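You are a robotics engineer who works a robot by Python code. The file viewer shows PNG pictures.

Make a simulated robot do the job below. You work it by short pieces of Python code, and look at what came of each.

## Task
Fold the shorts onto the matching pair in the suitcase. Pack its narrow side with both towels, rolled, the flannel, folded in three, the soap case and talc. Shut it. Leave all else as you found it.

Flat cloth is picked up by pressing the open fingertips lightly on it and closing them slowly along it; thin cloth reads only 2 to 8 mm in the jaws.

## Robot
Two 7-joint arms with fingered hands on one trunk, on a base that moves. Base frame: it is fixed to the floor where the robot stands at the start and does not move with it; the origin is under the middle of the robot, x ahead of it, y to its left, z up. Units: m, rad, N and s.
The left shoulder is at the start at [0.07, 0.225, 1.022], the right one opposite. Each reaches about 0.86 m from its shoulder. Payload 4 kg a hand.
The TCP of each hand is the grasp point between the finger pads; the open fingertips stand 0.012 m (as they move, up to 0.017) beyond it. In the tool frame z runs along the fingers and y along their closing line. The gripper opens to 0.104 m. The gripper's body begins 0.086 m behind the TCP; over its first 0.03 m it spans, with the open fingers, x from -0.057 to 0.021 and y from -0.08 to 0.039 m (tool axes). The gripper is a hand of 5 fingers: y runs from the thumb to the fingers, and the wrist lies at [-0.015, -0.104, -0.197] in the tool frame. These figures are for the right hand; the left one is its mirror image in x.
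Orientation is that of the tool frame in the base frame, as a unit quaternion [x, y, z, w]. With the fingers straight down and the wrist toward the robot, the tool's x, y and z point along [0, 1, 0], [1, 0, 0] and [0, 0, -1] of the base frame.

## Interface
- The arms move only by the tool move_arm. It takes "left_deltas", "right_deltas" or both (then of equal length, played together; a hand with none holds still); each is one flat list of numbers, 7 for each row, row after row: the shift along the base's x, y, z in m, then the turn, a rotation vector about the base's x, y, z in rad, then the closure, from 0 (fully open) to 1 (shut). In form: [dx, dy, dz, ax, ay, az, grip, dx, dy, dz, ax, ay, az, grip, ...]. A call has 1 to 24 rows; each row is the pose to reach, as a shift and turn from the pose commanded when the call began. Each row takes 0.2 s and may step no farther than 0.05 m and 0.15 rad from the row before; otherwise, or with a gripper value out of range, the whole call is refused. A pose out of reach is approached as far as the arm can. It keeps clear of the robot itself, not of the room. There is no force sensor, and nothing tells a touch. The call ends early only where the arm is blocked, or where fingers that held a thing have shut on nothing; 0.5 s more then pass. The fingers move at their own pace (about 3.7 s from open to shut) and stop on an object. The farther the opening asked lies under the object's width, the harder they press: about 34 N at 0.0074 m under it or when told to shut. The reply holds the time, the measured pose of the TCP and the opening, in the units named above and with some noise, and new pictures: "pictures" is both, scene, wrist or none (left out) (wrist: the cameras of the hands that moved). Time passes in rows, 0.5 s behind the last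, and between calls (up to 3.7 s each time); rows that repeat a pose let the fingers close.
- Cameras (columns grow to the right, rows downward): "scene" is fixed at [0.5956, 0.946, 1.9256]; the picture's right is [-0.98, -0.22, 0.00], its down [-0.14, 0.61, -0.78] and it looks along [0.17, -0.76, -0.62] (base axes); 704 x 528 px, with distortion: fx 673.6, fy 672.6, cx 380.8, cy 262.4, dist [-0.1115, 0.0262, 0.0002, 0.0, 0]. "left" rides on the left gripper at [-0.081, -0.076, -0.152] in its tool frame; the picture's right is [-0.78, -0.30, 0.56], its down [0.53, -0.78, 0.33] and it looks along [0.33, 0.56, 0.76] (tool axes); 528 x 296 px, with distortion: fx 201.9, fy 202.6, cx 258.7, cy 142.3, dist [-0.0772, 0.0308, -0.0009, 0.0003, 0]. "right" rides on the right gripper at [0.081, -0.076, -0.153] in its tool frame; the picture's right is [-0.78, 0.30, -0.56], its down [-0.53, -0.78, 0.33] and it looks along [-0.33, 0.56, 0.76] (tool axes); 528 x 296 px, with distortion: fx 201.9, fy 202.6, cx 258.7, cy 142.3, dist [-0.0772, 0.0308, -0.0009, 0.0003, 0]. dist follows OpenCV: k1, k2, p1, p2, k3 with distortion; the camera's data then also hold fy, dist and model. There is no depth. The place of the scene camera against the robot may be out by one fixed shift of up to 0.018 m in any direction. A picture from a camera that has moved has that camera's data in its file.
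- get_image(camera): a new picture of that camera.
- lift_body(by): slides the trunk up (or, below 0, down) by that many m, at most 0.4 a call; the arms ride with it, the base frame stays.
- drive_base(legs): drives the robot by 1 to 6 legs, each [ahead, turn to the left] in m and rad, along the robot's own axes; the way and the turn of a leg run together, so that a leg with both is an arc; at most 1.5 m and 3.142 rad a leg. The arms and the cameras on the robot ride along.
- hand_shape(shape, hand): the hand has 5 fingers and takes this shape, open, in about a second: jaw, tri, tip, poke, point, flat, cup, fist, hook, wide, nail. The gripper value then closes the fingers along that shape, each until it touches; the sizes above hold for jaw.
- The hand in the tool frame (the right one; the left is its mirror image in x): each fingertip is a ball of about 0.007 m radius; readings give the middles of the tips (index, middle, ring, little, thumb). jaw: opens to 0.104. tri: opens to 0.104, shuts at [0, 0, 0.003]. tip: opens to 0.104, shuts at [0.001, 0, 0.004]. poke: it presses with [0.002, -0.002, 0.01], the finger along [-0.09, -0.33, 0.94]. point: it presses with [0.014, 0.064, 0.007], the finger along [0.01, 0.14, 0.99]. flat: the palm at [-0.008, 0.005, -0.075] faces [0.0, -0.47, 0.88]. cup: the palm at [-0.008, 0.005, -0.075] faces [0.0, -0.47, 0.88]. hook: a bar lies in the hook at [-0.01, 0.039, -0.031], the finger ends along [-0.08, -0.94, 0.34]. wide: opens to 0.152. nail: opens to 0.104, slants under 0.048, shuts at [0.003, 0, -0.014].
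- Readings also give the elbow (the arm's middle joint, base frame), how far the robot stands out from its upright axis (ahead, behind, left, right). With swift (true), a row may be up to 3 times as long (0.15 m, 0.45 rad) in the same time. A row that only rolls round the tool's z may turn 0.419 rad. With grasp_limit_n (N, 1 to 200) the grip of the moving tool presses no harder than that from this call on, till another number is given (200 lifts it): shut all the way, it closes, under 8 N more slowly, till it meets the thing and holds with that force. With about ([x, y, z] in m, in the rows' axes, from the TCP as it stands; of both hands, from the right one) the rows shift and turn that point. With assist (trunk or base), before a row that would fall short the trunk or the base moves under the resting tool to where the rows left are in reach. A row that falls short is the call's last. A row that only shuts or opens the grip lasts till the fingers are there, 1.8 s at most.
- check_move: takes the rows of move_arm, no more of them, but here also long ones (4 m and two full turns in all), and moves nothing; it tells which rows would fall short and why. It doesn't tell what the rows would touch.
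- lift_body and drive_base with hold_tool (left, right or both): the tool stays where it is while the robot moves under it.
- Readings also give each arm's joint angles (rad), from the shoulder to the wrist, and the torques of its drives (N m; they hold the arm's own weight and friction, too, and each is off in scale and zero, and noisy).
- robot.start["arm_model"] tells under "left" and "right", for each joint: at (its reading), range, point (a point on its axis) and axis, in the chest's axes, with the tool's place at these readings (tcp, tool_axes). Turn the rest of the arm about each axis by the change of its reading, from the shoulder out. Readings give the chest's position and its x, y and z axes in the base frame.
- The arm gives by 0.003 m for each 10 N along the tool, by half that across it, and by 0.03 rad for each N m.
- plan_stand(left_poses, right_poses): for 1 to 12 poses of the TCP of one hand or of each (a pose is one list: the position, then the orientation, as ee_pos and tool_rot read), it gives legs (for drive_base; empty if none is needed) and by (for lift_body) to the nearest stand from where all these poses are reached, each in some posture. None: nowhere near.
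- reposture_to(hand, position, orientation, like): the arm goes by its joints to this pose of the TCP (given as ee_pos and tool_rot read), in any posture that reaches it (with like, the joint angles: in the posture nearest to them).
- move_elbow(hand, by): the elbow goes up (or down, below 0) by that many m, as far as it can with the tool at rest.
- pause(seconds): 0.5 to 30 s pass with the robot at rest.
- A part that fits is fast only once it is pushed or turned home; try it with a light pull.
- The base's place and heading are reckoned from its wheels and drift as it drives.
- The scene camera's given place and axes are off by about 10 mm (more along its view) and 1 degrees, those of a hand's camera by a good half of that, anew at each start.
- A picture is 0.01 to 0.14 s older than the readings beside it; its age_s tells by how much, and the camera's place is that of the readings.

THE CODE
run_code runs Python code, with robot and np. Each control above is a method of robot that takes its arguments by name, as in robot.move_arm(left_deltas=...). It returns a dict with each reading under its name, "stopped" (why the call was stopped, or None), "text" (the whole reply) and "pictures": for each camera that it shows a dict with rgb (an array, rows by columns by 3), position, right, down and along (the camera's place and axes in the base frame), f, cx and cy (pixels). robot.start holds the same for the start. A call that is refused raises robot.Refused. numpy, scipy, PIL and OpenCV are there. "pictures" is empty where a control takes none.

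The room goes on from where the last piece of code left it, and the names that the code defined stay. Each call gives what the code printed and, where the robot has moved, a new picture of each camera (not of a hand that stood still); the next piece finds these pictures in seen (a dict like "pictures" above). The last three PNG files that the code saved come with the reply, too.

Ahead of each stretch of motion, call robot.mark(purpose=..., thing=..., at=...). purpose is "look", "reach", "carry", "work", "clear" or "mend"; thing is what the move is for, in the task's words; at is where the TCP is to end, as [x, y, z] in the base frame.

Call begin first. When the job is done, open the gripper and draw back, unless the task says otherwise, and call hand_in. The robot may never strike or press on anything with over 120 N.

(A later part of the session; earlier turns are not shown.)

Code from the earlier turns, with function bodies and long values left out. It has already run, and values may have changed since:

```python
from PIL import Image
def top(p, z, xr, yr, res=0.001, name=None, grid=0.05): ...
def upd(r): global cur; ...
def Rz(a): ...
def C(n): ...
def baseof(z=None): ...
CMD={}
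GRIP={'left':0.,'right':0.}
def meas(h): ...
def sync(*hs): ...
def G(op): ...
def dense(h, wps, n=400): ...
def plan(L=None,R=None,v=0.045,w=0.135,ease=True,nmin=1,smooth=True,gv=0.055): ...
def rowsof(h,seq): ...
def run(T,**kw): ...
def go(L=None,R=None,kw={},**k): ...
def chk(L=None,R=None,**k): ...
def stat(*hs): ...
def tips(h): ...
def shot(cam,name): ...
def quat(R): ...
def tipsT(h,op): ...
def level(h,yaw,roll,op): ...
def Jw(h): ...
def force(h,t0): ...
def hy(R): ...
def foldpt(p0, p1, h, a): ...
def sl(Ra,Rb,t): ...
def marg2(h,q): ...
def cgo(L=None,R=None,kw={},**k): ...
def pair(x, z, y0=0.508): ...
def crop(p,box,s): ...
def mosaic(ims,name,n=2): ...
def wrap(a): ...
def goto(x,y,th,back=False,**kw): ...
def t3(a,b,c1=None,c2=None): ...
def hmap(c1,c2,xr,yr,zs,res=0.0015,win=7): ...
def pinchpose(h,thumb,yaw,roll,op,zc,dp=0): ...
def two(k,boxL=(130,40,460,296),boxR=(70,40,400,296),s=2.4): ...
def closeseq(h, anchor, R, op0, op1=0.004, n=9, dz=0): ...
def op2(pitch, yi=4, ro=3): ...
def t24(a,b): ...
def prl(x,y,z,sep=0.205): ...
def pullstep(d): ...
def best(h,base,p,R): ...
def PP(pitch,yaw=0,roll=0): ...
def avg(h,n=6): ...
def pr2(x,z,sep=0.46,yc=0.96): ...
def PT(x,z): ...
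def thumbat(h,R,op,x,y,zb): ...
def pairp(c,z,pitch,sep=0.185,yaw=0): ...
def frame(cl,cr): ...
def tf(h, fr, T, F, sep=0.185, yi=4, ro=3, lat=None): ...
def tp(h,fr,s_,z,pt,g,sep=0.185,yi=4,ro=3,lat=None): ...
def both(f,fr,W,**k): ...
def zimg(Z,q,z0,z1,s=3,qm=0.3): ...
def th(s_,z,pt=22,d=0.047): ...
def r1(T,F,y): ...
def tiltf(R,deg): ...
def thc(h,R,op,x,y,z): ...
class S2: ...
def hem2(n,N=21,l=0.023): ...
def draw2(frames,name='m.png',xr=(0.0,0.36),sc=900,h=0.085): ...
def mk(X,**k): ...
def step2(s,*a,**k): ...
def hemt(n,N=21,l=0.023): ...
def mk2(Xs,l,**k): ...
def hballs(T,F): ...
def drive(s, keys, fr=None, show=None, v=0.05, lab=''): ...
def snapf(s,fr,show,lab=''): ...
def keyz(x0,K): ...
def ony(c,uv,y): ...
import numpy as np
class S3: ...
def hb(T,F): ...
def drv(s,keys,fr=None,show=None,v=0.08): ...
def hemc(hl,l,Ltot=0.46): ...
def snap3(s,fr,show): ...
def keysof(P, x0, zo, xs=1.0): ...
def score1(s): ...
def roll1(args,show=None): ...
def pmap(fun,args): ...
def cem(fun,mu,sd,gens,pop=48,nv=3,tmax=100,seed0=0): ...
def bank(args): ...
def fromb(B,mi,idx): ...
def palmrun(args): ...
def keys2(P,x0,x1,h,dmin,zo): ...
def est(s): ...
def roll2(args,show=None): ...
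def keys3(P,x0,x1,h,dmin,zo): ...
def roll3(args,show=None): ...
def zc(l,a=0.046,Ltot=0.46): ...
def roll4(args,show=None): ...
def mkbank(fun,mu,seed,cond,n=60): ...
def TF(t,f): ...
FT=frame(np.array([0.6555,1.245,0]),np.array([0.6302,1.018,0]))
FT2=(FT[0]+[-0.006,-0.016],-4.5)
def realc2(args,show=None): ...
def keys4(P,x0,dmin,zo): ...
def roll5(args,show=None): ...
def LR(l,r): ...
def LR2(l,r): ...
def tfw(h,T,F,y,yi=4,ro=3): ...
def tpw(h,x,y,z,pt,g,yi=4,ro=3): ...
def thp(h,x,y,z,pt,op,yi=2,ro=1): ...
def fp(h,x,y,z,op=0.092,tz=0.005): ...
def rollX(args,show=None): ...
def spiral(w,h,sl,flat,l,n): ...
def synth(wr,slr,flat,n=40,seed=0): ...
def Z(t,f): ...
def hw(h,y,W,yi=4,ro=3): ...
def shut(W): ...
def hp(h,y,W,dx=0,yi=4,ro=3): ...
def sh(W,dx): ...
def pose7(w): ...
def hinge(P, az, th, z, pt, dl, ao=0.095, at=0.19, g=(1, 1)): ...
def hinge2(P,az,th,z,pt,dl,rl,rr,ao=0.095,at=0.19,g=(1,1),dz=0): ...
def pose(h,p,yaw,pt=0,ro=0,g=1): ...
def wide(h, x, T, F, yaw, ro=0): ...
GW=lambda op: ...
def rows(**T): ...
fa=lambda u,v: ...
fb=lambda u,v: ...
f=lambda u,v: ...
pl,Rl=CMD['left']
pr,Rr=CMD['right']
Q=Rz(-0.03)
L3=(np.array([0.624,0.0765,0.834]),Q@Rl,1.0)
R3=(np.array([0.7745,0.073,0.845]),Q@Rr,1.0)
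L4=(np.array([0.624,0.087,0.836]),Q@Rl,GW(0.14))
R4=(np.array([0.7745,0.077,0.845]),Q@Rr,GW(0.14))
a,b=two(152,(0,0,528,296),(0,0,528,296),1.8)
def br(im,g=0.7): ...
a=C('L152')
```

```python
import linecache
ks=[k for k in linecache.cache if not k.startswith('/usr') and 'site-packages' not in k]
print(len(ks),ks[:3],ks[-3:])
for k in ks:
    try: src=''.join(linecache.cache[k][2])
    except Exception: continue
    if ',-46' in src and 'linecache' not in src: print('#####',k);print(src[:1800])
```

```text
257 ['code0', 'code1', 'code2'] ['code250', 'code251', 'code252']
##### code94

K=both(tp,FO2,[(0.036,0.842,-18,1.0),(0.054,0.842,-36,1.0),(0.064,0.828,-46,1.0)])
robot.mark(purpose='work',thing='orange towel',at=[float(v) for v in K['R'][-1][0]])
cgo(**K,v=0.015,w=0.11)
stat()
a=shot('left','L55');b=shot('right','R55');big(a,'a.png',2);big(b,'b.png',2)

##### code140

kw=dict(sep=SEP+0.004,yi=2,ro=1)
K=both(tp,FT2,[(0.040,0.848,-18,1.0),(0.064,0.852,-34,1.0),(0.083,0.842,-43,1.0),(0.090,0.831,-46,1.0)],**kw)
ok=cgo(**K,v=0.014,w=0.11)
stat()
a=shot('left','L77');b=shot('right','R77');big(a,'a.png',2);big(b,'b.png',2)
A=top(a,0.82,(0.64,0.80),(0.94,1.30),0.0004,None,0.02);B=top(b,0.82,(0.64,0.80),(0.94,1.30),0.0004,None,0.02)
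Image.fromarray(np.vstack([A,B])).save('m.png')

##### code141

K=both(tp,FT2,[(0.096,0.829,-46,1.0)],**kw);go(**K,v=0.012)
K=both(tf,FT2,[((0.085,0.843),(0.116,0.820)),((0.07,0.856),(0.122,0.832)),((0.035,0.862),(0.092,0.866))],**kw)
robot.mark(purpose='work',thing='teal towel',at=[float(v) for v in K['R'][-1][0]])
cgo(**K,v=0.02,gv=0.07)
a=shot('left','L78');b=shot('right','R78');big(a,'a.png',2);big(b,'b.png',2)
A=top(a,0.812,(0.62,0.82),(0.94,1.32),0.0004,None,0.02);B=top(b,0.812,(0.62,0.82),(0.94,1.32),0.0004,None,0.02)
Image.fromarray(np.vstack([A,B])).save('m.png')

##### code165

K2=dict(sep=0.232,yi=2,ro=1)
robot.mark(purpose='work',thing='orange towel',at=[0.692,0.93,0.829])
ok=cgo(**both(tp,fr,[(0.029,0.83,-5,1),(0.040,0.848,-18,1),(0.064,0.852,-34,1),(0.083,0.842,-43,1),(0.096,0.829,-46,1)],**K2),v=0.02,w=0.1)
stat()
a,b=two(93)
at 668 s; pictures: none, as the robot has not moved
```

```python
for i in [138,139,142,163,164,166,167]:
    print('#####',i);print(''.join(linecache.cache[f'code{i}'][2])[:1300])
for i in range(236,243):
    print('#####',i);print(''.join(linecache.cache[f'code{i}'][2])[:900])
mosaic([crop(C('L77'),(130,40,460,296),2.4),crop(C('R77'),(70,40,400,296),2.4),crop(C('L78'),(130,40,460,296),2.4),crop(C('R78'),(70,40,400,296),2.4)],'m.png')
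```

```text
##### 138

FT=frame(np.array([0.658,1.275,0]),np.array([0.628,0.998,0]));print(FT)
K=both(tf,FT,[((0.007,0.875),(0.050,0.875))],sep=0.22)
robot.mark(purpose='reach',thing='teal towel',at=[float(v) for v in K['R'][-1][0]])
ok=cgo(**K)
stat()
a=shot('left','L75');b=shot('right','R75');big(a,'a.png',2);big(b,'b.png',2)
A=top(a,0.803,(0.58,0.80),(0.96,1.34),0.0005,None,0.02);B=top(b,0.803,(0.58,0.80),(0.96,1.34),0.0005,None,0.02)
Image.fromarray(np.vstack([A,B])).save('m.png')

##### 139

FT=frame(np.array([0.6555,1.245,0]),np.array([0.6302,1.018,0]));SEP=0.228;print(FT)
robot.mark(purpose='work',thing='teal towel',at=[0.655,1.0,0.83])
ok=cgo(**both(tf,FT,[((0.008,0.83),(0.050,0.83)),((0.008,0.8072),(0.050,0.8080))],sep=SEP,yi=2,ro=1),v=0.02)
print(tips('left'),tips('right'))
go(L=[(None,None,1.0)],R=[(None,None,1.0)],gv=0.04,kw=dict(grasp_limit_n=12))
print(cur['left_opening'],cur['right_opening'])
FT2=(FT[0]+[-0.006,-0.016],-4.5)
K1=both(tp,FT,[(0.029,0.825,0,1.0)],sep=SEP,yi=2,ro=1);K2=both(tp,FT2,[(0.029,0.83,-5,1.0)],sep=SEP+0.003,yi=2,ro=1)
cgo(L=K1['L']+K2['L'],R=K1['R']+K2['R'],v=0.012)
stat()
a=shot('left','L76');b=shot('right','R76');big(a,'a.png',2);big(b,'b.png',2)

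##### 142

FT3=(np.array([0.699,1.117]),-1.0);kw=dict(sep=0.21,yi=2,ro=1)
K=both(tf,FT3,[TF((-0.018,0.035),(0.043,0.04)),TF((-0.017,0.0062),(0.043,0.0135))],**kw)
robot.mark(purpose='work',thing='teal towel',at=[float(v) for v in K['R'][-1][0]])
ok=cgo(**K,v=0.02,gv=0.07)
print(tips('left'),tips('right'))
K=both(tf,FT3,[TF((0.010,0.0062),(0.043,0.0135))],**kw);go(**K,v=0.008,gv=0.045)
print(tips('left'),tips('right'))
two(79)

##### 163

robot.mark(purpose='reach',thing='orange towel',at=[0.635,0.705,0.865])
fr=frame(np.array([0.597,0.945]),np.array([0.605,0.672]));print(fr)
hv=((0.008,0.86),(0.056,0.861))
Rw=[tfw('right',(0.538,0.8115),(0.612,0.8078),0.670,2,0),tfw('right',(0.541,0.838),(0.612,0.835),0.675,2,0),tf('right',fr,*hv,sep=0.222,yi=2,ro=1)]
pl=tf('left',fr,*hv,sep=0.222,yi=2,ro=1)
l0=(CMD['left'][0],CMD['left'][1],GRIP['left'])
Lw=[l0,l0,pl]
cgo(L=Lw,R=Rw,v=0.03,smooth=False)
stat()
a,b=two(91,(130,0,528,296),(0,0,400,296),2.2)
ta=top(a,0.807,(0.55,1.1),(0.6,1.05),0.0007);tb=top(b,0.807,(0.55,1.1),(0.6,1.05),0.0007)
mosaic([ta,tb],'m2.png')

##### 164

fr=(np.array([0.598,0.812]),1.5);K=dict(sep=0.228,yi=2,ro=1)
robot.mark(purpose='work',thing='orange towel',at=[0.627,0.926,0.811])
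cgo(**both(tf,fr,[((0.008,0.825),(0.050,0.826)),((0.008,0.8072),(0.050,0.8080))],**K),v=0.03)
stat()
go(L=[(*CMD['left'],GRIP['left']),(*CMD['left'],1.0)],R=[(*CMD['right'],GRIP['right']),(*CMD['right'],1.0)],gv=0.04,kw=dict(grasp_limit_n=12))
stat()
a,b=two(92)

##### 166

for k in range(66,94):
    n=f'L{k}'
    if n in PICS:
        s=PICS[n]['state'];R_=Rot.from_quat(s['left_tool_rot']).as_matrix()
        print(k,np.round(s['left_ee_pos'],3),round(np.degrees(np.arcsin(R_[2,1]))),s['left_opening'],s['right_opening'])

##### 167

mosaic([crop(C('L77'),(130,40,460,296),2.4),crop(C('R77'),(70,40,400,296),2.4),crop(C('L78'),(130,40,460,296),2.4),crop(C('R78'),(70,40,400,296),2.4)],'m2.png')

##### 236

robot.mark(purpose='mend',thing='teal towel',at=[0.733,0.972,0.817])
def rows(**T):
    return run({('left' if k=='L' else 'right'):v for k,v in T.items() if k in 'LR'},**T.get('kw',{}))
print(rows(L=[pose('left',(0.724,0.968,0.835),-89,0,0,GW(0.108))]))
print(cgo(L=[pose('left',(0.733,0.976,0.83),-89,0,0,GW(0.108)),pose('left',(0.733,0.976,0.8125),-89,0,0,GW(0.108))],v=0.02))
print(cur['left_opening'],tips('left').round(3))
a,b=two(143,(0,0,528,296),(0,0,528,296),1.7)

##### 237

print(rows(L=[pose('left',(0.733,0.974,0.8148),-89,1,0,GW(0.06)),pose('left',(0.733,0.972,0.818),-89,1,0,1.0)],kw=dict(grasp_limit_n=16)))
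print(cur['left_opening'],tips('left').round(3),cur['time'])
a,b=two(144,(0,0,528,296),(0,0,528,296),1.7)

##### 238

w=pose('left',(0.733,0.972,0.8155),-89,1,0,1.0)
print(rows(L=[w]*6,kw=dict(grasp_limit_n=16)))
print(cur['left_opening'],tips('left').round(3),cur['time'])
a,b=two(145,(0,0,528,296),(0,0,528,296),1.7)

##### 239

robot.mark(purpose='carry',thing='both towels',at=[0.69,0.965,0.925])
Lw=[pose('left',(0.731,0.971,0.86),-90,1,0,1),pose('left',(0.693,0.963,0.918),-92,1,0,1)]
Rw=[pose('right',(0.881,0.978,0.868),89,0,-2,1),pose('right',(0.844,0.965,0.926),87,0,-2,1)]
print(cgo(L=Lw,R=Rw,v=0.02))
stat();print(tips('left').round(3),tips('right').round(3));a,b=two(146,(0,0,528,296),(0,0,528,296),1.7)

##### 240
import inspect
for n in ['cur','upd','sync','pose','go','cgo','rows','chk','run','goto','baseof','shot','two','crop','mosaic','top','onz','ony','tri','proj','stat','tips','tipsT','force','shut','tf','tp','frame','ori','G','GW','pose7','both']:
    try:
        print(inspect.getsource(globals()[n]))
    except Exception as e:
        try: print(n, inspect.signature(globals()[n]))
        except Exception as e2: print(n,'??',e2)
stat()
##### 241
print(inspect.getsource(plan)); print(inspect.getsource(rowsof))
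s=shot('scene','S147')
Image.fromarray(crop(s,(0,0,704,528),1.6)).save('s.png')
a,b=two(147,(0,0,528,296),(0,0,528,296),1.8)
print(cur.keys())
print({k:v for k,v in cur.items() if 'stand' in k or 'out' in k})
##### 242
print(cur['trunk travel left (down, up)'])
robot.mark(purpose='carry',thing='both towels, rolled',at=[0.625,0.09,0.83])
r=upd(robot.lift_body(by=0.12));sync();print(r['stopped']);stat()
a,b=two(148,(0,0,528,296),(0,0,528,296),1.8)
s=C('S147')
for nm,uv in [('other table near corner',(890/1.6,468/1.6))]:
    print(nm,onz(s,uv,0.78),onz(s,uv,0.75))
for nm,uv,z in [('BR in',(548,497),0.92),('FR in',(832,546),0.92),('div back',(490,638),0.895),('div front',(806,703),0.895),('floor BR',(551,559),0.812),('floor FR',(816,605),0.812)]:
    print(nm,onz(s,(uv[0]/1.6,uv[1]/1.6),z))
at 668 s; pictures: m.png
```

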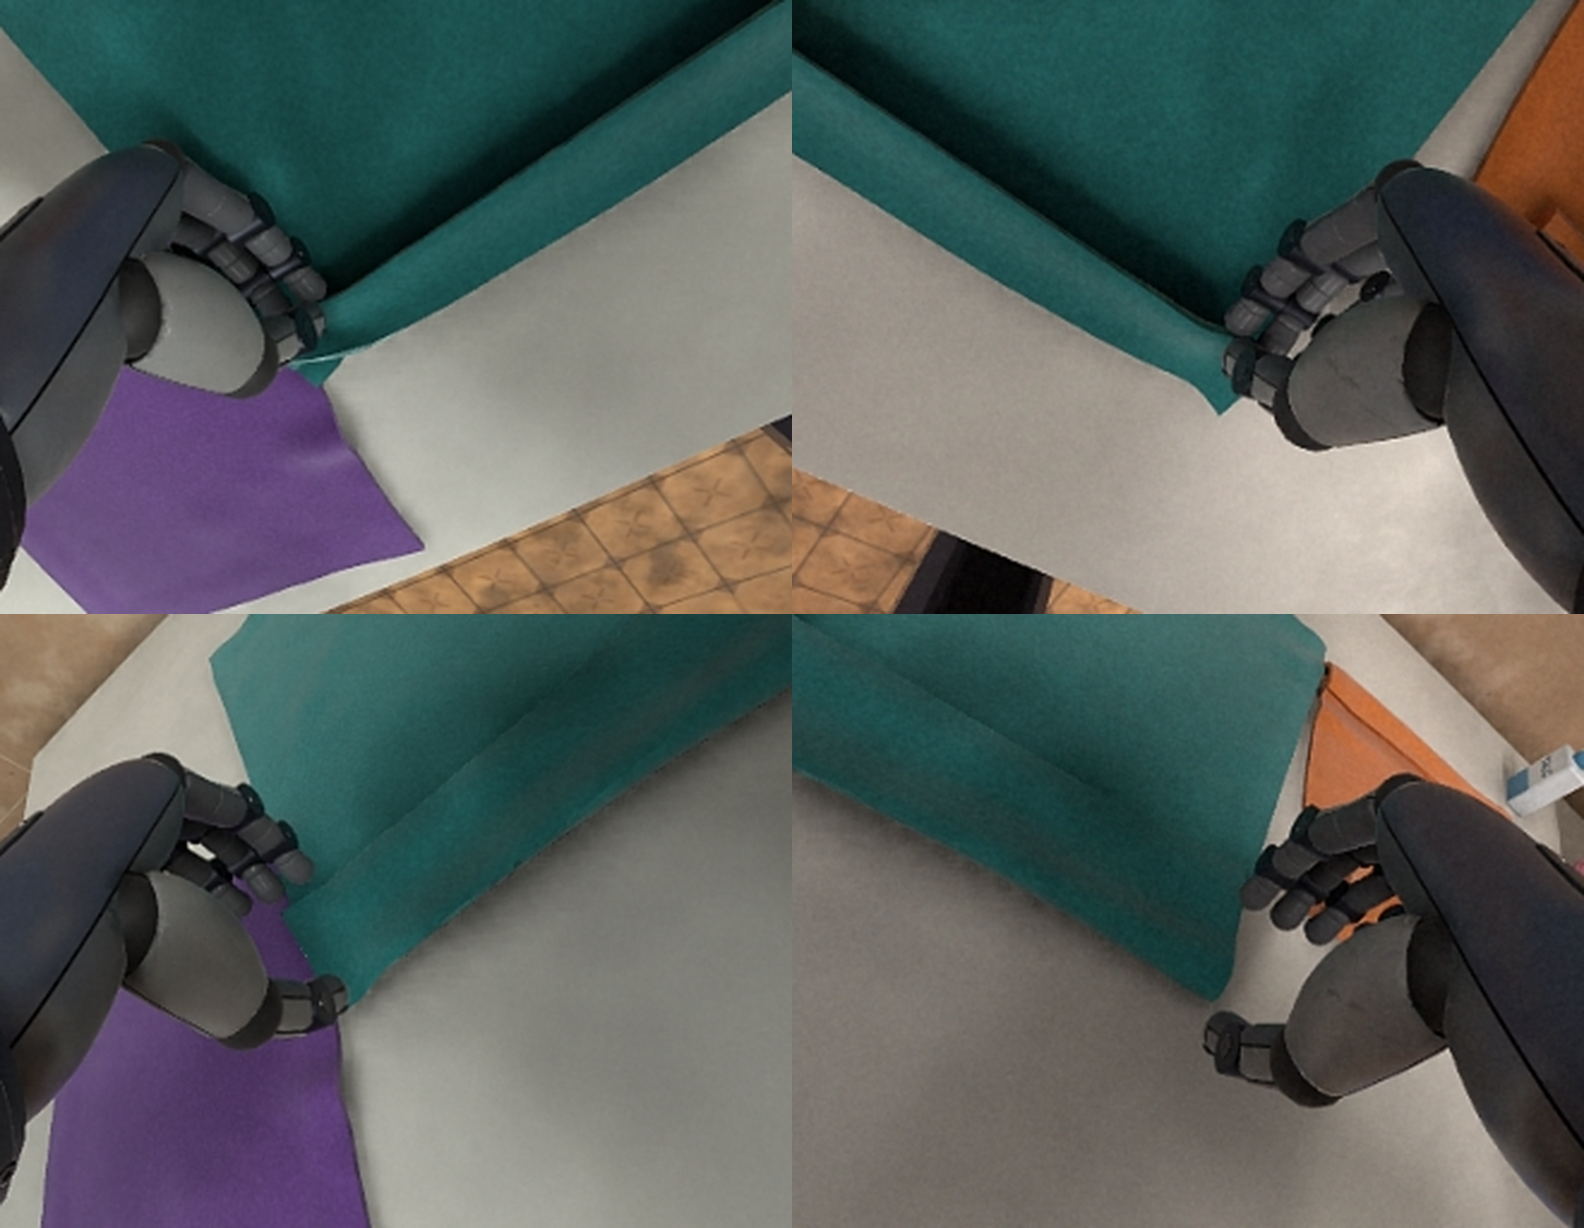

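```python
print(FT,FT2)
A=top(C('L78'),0.809,(0.62,0.82),(0.94,1.32),0.0004,None,0.02);B=top(C('R78'),0.809,(0.62,0.82),(0.94,1.32),0.0004,None,0.02)
Image.fromarray(br(np.vstack([A,B]))).save('m.png')
def fl(h,c,phi,d,s_,z,pt,g,sep=0.20):
    # flannel frame: c centre, phi heading of the strip (deg); d=+1 fold toward the left, -1 toward the right; s_ along d from the centre; pt<0 leans the wrist in the direction d
    Q=Rz(np.radians(phi));yaw=phi+(-90 if h=='left' else 90);fw=(-1 if h=='left' else 1)*d
    return pose(h,np.r_[c,0]+Q@np.array([(-sep/2 if h=='left' else sep/2),d*s_,z]),yaw,pt*fw,0,g)
b=baseof();ph=np.degrees(b[2])
for ah in (0.45,0.49):
  c=np.array(b[:2])+ah*np.array([np.cos(b[2]),np.sin(b[2])])
  for d in (1,-1):
    W=[(-0.096,0.87,0,0.5),(-0.096,0.811,0,0.5),(-0.07,0.87,-15,1),(-0.03,0.885,-30,1),(0.025,0.83,-46,1)]
    T=plan(L=[fl('left',c,ph,d,*w) for w in W],R=[fl('right',c,ph,d,*w) for w in W])
    n=len(T['left']);idx=np.unique(np.linspace(0,n-1,min(n,24)).round().astype(int))
    r=robot.check_move(**{h+'_deltas':rowsof(h,[s[i] for i in idx]) for h,s in T.items()});print(ah,d,n,r['text'][:330].split('left fingertips')[0])
```

```text
(array([0.6428, 1.1315]), np.float64(-6.35958305477604)) (array([0.6368, 1.1155]), -4.5)
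0.45 1 24 right hand would fall short: row 24 (row 24: the arm is stretched; short by 0.018 m and 0.052 rad; the last pose is in reach with the trunk moved by -0.2 m; with assist the robot looks for a place from which the rows are in reach)

0.45 -1 24 right hand would fall short: row 24 (row 24: joint 4 at its end (1 is at the shoulder); short by 0.02 m and 0.052 rad; the last pose is in reach with the trunk moved by -0.15 m; with assist the robot looks for a place from which the rows are in reach)

0.49 1 24 right hand would fall short: row 23, 24 (row 23: the arm is stretched; short by 0.026 m and 0.087 rad; the last pose is in reach with the trunk moved by -0.15 m; with assist the robot looks for a place from which the rows are in reach)

0.49 -1 24 right hand would fall short: row 10, 11, 12, 13, 14, 15, 23, 24 (row 10: joint 4 at its end (1 is at the shoulder); short by 0.036 m and 0.0 rad; the last pose is in reach with the trunk moved by -0.2 m; with assist the robot looks for a place from which the rows are in reach)
at 668 s; pictures: scene, m.png
```

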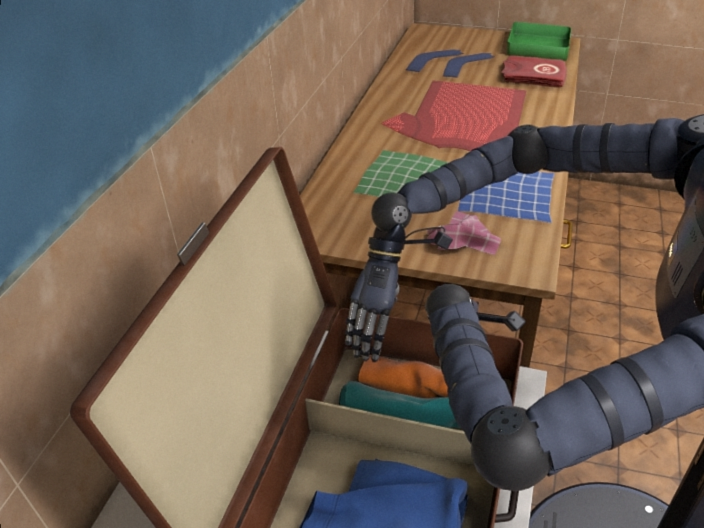

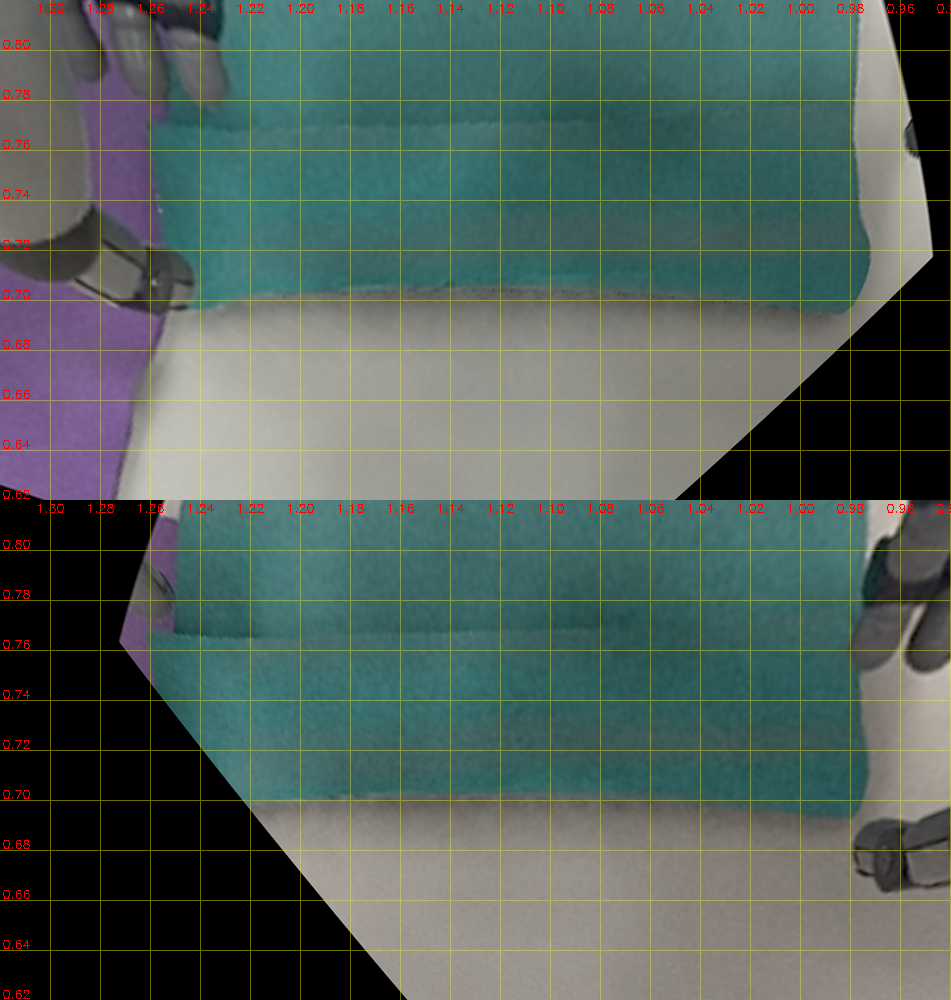

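```python
def ck(T):
    n=len(next(iter(T.values())));idx=np.unique(np.linspace(0,n-1,min(n,24)).round().astype(int))
    r=robot.check_move(**{h+'_deltas':rowsof(h,[s[i] for i in idx]) for h,s in T.items()});return r
for dz in (0.10,0.15,0.20):
 for ah in (0.45,0.48):
  c=np.array(b[:2])+ah*np.array([np.cos(b[2]),np.sin(b[2])])
  for d in (1,-1):
    W=[(-0.096,0.87,0,0.5),(-0.096,0.811,0,0.5),(-0.075,0.86,-15,1),(-0.04,0.868,-32,1),(0.0,0.83,-46,1)]
    W=[(w[0],w[1]+dz,w[2],w[3]) for w in W]
    r=ck(plan(L=[fl('left',c,ph,d,*w) for w in W],R=[fl('right',c,ph,d,*w) for w in W]));print(dz,ah,d,r['text'][:230].split('left fingertips')[0].strip())
print(r.keys())
```

```text
0.1 0.45 1 every row is in reach
0.1 0.45 -1 every row is in reach
0.1 0.48 1 every row is in reach
0.1 0.48 -1 every row is in reach
0.15 0.45 1 every row is in reach
0.15 0.45 -1 every row is in reach
0.15 0.48 1 every row is in reach
0.15 0.48 -1 every row is in reach
0.2 0.45 1 every row is in reach
0.2 0.45 -1 every row is in reach
0.2 0.48 1 every row is in reach
0.2 0.48 -1 every row is in reach
dict_keys(['stopped', 'text', 'every row is in reach', 'left fingertips at the last pose, as now bent (base frame)', 'right fingertips at the last pose, as now bent (base frame)', 'pictures'])
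at 668 s; pictures: scene
```

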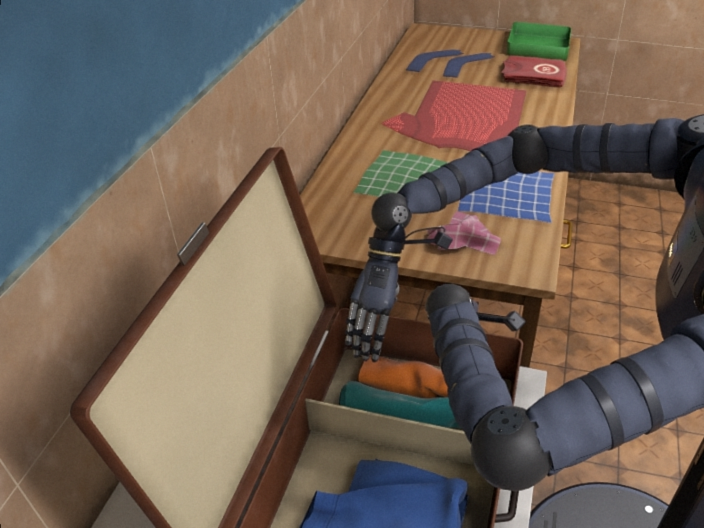

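```python
robot.mark(purpose='reach',thing='flannel',at=[0.61,1.30,0.87])
for h in ('left','right'):
    upd(robot.hand_shape(shape='jaw',hand=h));GRIP[h]=0.0
sync()
r=goto(0.254,1.461,-0.17,back=True)
stat()
a,b=two(153,(0,0,528,296),(0,0,528,296),1.8)
mosaic([top(a,0.803,(0.52,0.95),(1.18,1.6),0.0006),top(b,0.803,(0.52,0.95),(1.18,1.6),0.0006)],'t.png')
Image.fromarray(crop(shot('scene','S153'),(300,280,560,528),4)).save('s.png')
```

```text
[[0, -1.5644890267006304], [-1.3588273915402207, 0], [0, 1.4554294060342556]] None [ 0.221  1.44  -0.124  1.329]
left pos [0.6631 1.3943 0.9999] err [0. 0. 0.] rot [0. 0. 0.] open 0.1013 q [1.321, 0.611, -1.672, 1.812, 1.613, -0.773, -0.49] tq [16.44, -0.93, 8.37, 2.0, 0.64, 0.65, 0.14] elb [0.609, 1.793, 1.257]
right pos [0.8125 1.3755 1.0047] err [0. 0. 0.] rot [0. 0. 0.] open 0.1013 q [1.286, 0.311, -1.473, 1.134, 1.785, -0.991, -0.899] tq [17.04, -1.56, 4.81, 2.96, 0.66, 0.62, -0.04] elb [0.558, 1.089, 1.241]
t 684.4 chest [0.2207, 1.4397, 1.3289]
at 684 s; pictures: scene, right, left, m.png, t.png, s.png
```

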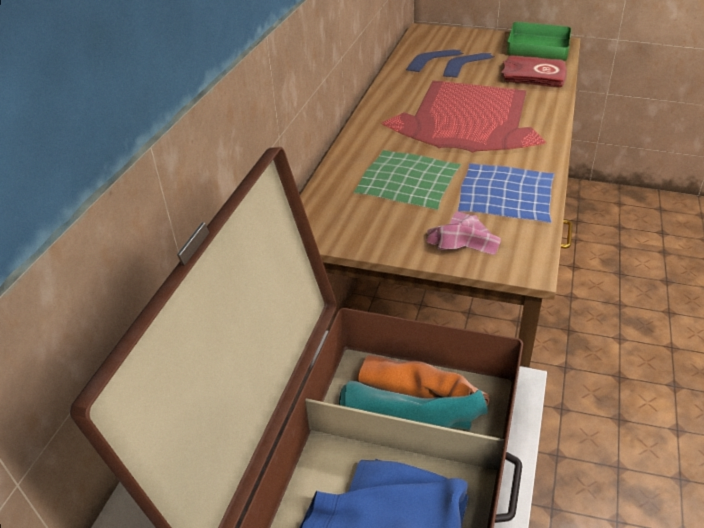

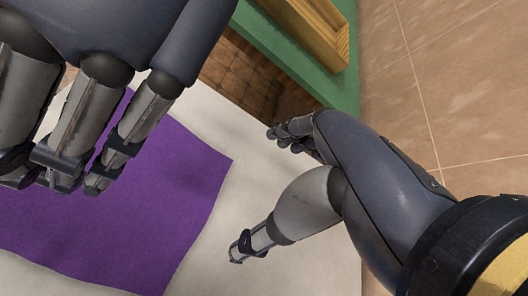

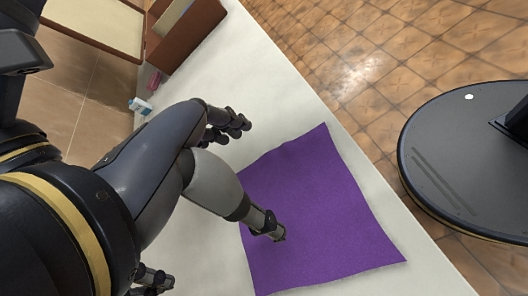

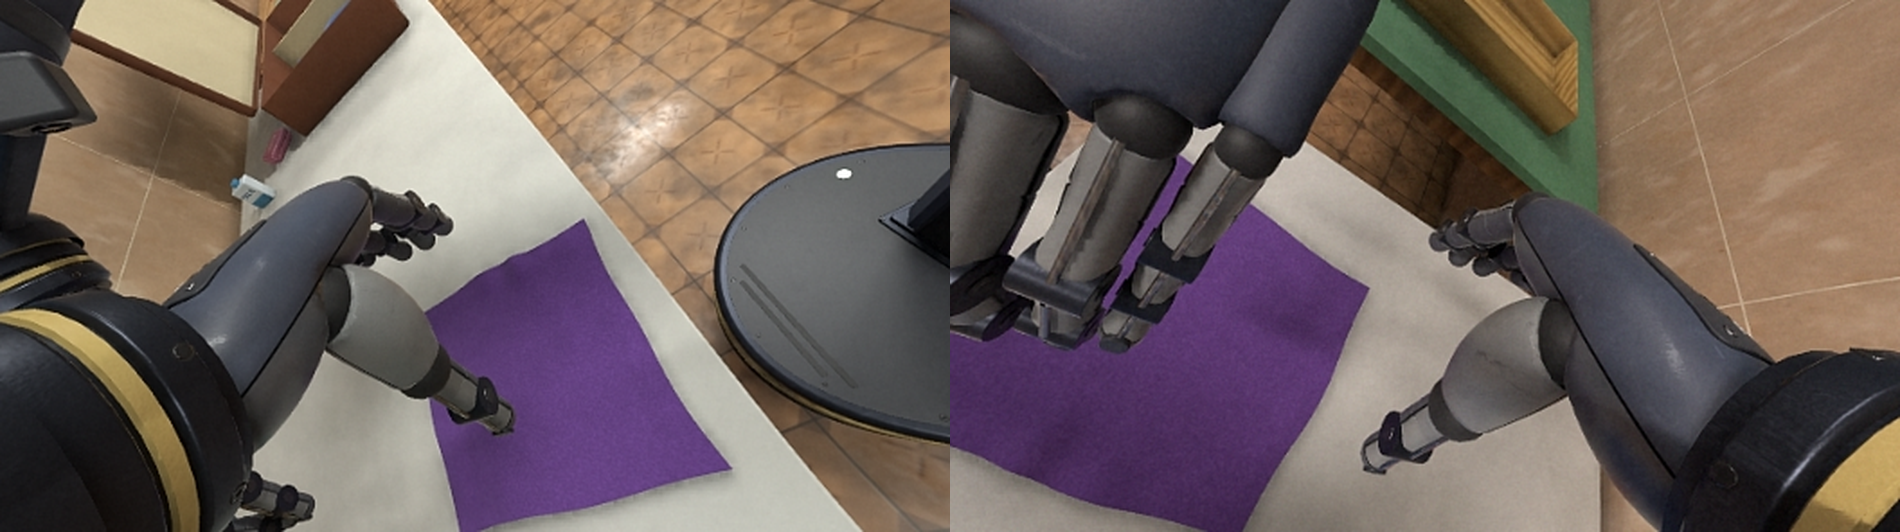

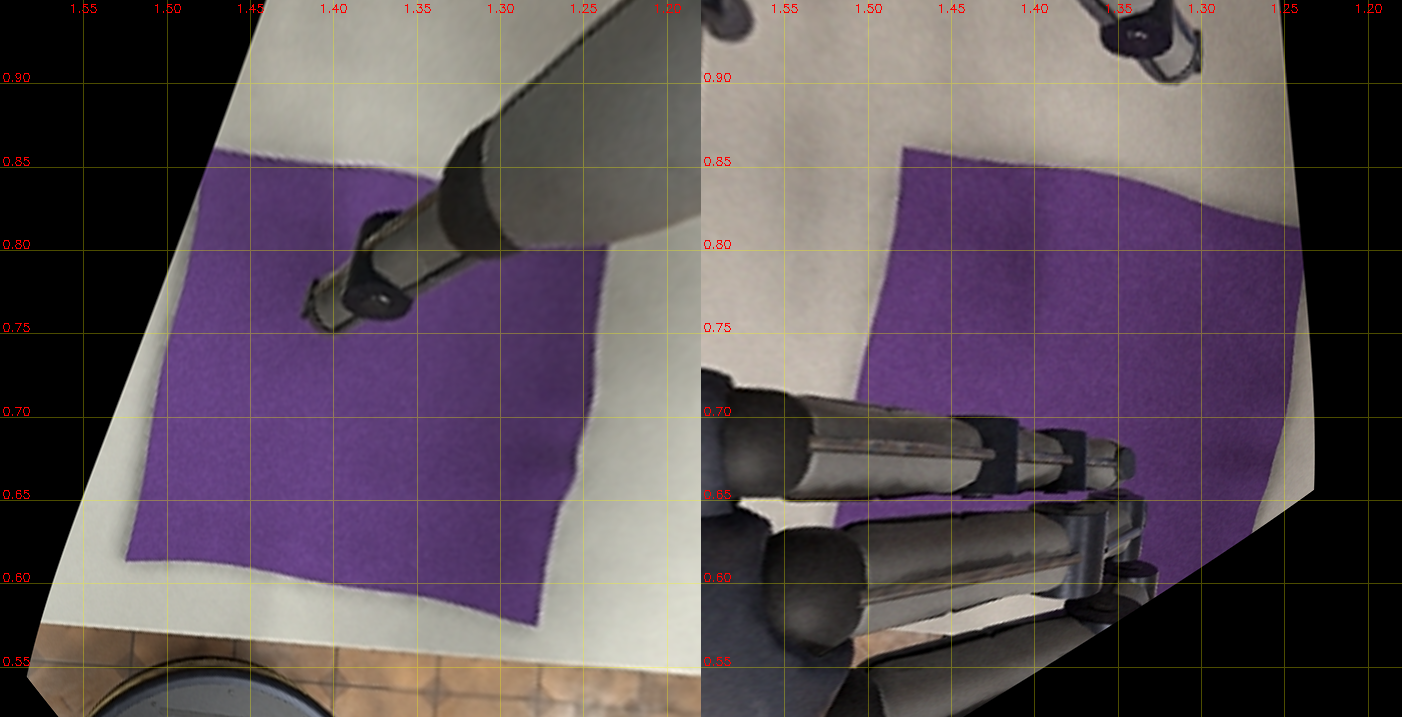

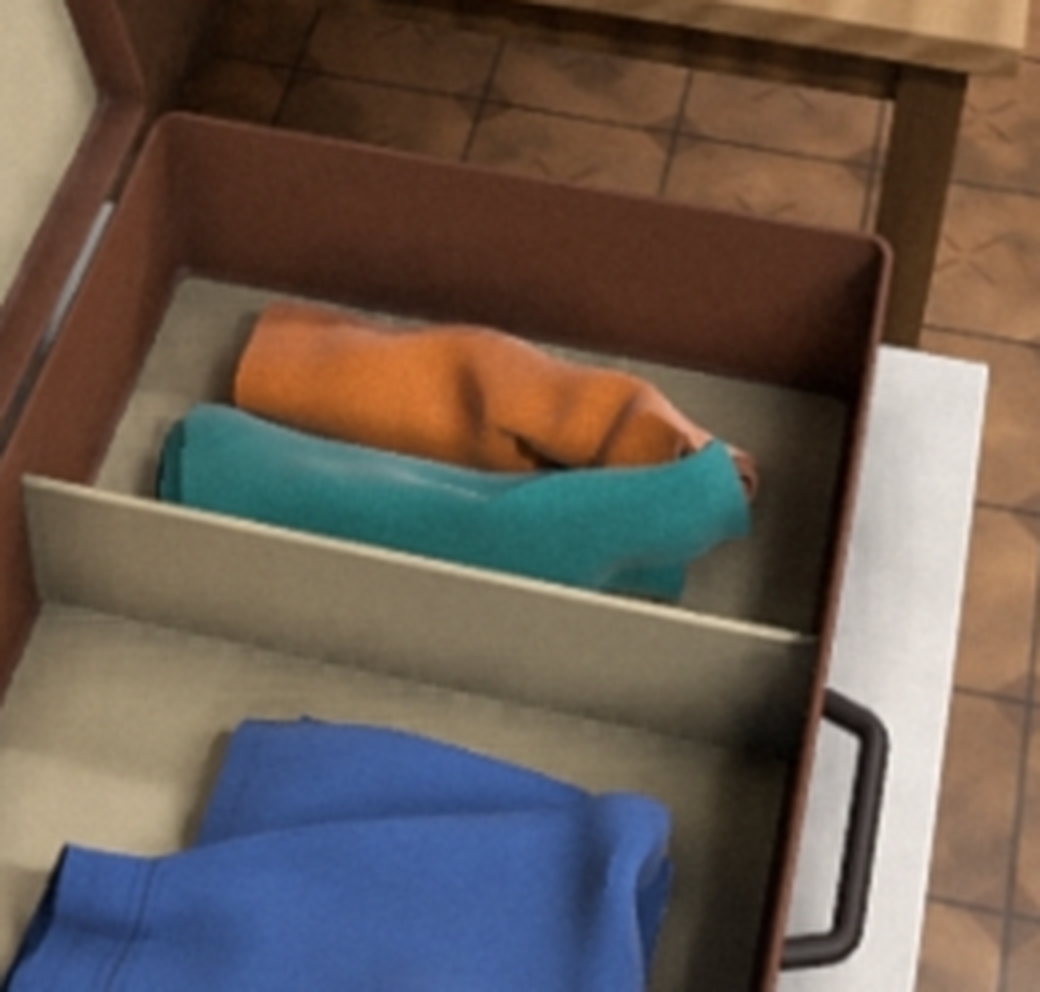

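```python
def dg(h,e,phi,d,A,B,ro=1):
    # e: point of the edge on this hand's line; d=+1 fold to the left; A trailing, B leading digit (s,z), s from the edge along d
    yaw=phi+(-90 if h=='left' else 90);fw=(-1 if h=='left' else 1)*d
    T,F=(A,B) if fw>0 else ((-B[0],B[1]),(-A[0],A[1]))
    return tf(h,(np.array(e),yaw),T,F,yi=0,ro=ro,lat=0)
def dp(h,e,phi,d,s_,z,pt,g=1.0,ro=1):
    yaw=phi+(-90 if h=='left' else 90);fw=(-1 if h=='left' else 1)*d
    return tp(h,(np.array(e),yaw),fw*s_,z,fw*pt,g,yi=0,ro=ro,lat=0)
PH=-10.3;u=np.array([np.cos(np.radians(PH)),np.sin(np.radians(PH))]);vv=np.array([-u[1],u[0]])
FR_,BR_=np.array([0.574,1.277]),np.array([0.812,1.233])
eL=FR_+0.022*u;eR=BR_-0.025*u
robot.mark(purpose='reach',thing='flannel',at=[float(x) for x in dg('left',eL,PH,1,(0.008,0.85),(0.05,0.85))[0]])
r=upd(robot.lift_body(by=-0.13));sync();print(r['stopped'])
hv=((0.008,0.85),(0.05,0.85))
print(cgo(L=[dg('left',eL,PH,1,*hv)],R=[dg('right',eR,PH,1,*hv)],v=0.03))
stat()
a,b=two(154,(0,0,528,296),(0,0,528,296),1.8)
mosaic([top(a,0.803,(0.52,0.90),(1.18,1.56),0.0005,None,0.02),top(b,0.803,(0.52,0.90),(1.18,1.56),0.0005,None,0.02)],'t.png')
```

```text
None
True
left pos [0.6005 1.3014 0.8524] err [-0.4 -0.3 -0.9] rot [ 0.002  0.006 -0.002] open 0.0259 q [1.288, 0.349, -1.719, 1.782, 1.417, -0.733, -0.223] tq [16.47, -1.1, 8.25, 2.34, 0.38, 0.87, 0.19] elb [0.631, 1.711, 1.107]
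right pos [0.7925 1.2661 0.8523] err [-0.1  0.2 -1. ] rot [ 0.001 -0.003 -0.003] open 0.028 q [1.201, 0.548, -1.405, 1.192, 1.892, -1.045, -1.077] tq [16.19, 1.07, 4.87, 3.27, 0.73, 0.35, 0.08] elb [0.514, 1.02, 1.096]
t 690.0 chest [0.2208, 1.4402, 1.1982]
at 690 s; pictures: scene, right, left, m.png, t.png
```

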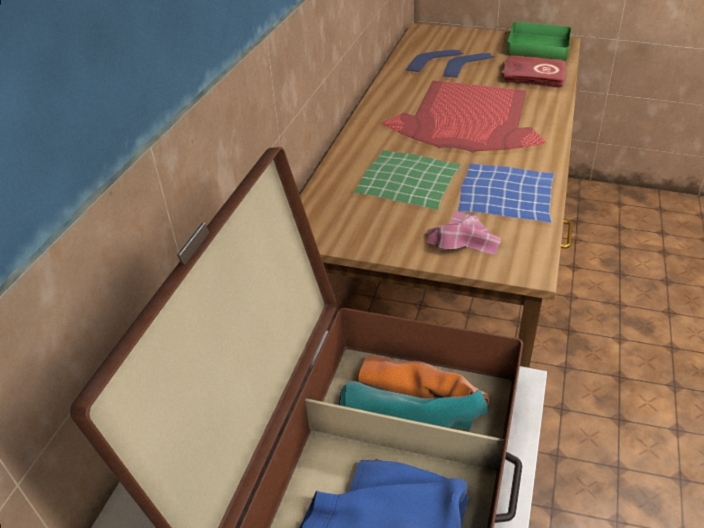

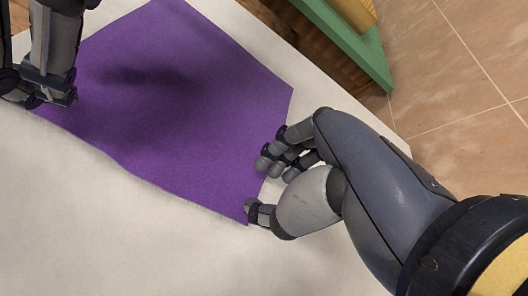

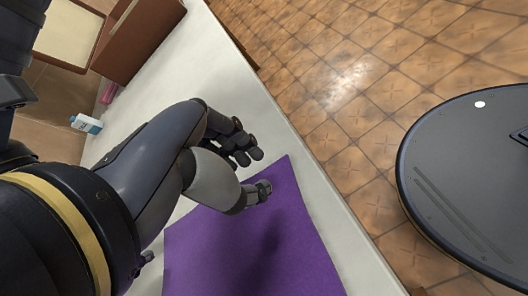

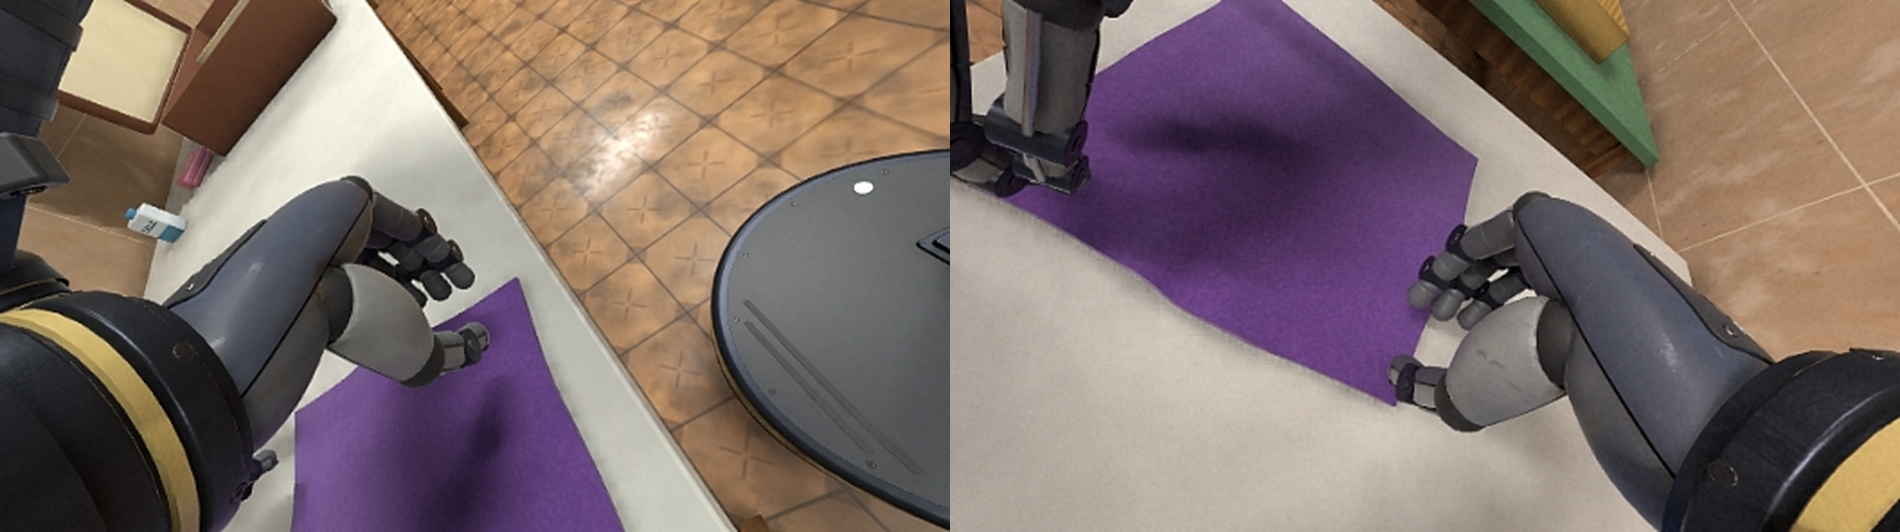

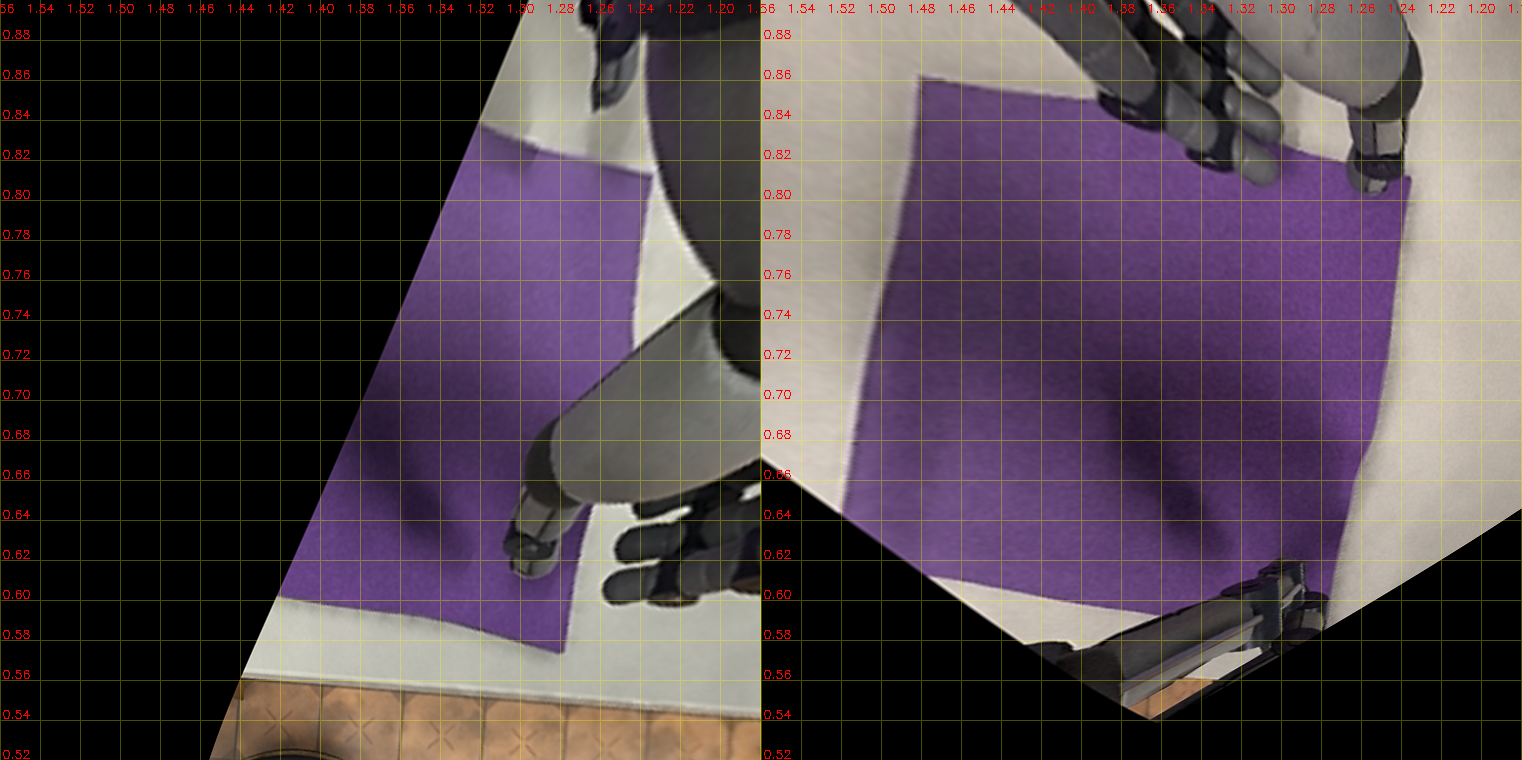

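```python
eL=np.array([0.5965,1.2742]);eR=np.array([0.7875,1.2382])
P1=[(0.029,0.83,-5),(0.045,0.852,-18),(0.075,0.862,-32),(0.100,0.853,-42),(0.116,0.836,-46)]
r=ck(plan(L=[dp('left',eL,PH,1,*w) for w in P1],R=[dp('right',eR,PH,1,*w) for w in P1]));print(r['text'][:300])
robot.mark(purpose='work',thing='flannel',at=[float(x) for x in dp('left',eL,PH,1,*P1[-1])[0]])
print(cgo(L=[dg('left',eL,PH,1,(0.008,0.825),(0.05,0.825)),dg('left',eL,PH,1,(0.008,0.8078),(0.05,0.8070))],
          R=[dg('right',eR,PH,1,(0.008,0.825),(0.05,0.825)),dg('right',eR,PH,1,(0.008,0.8070),(0.05,0.8078))],v=0.02))
print(tips('left'),tips('right'))
rows(L=[(*CMD['left'],1.0)]*2,R=[(*CMD['right'],1.0)]*2,kw=dict(grasp_limit_n=12))
stat()
a,b=two(155)
```

```text
every row is in reach
left fingertips at the last pose, as now bent (base frame): [[0.608, 1.374, 0.845], [0.625, 1.37, 0.847], [0.642, 1.369, 0.85], [0.658, 1.373, 0.859], [0.618, 1.4, 0.82]]
right fingertips at the last pose, as now bent (base frame): [[0.804, 1.364, 0.818], [0.821, 1.362, 0.817],
True
[[0.5905 1.2838 0.8119]
 [0.6083 1.2797 0.8114]
 [0.624  1.2764 0.8156]
 [0.64   1.2732 0.8276]
 [0.6041 1.3243 0.8102]] [[0.7905 1.2889 0.8116]
 [0.8067 1.2855 0.8124]
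 [0.8223 1.2836 0.8154]
 [0.8386 1.2831 0.8276]
 [0.7887 1.2459 0.8106]]
left pos [0.6009 1.3016 0.816 ] err [-0.9 -1.3  5.3] rot [-0.004 -0.002  0.   ] open 0.0 q [1.208, 0.347, -1.738, 1.721, 1.391, -0.668, -0.293] tq [12.14, -0.61, 2.44, 1.82, 0.16, -0.33, 0.05] elb [0.622, 1.711, 1.083]
right pos [0.7924 1.2682 0.8155] err [-0.3  1.6  4.8] rot [ 0.002 -0.007 -0.003] open 0.0 q [1.126, 0.513, -1.381, 1.112, 1.894, -1.014, -1.166] tq [12.19, 1.85, 2.23, 1.59, -0.39, 0.04, -0.21] elb [0.512, 1.031, 1.074]
t 693.6 chest [0.2186, 1.441, 1.1982]
at 694 s; pictures: scene, right, left, m.png
```

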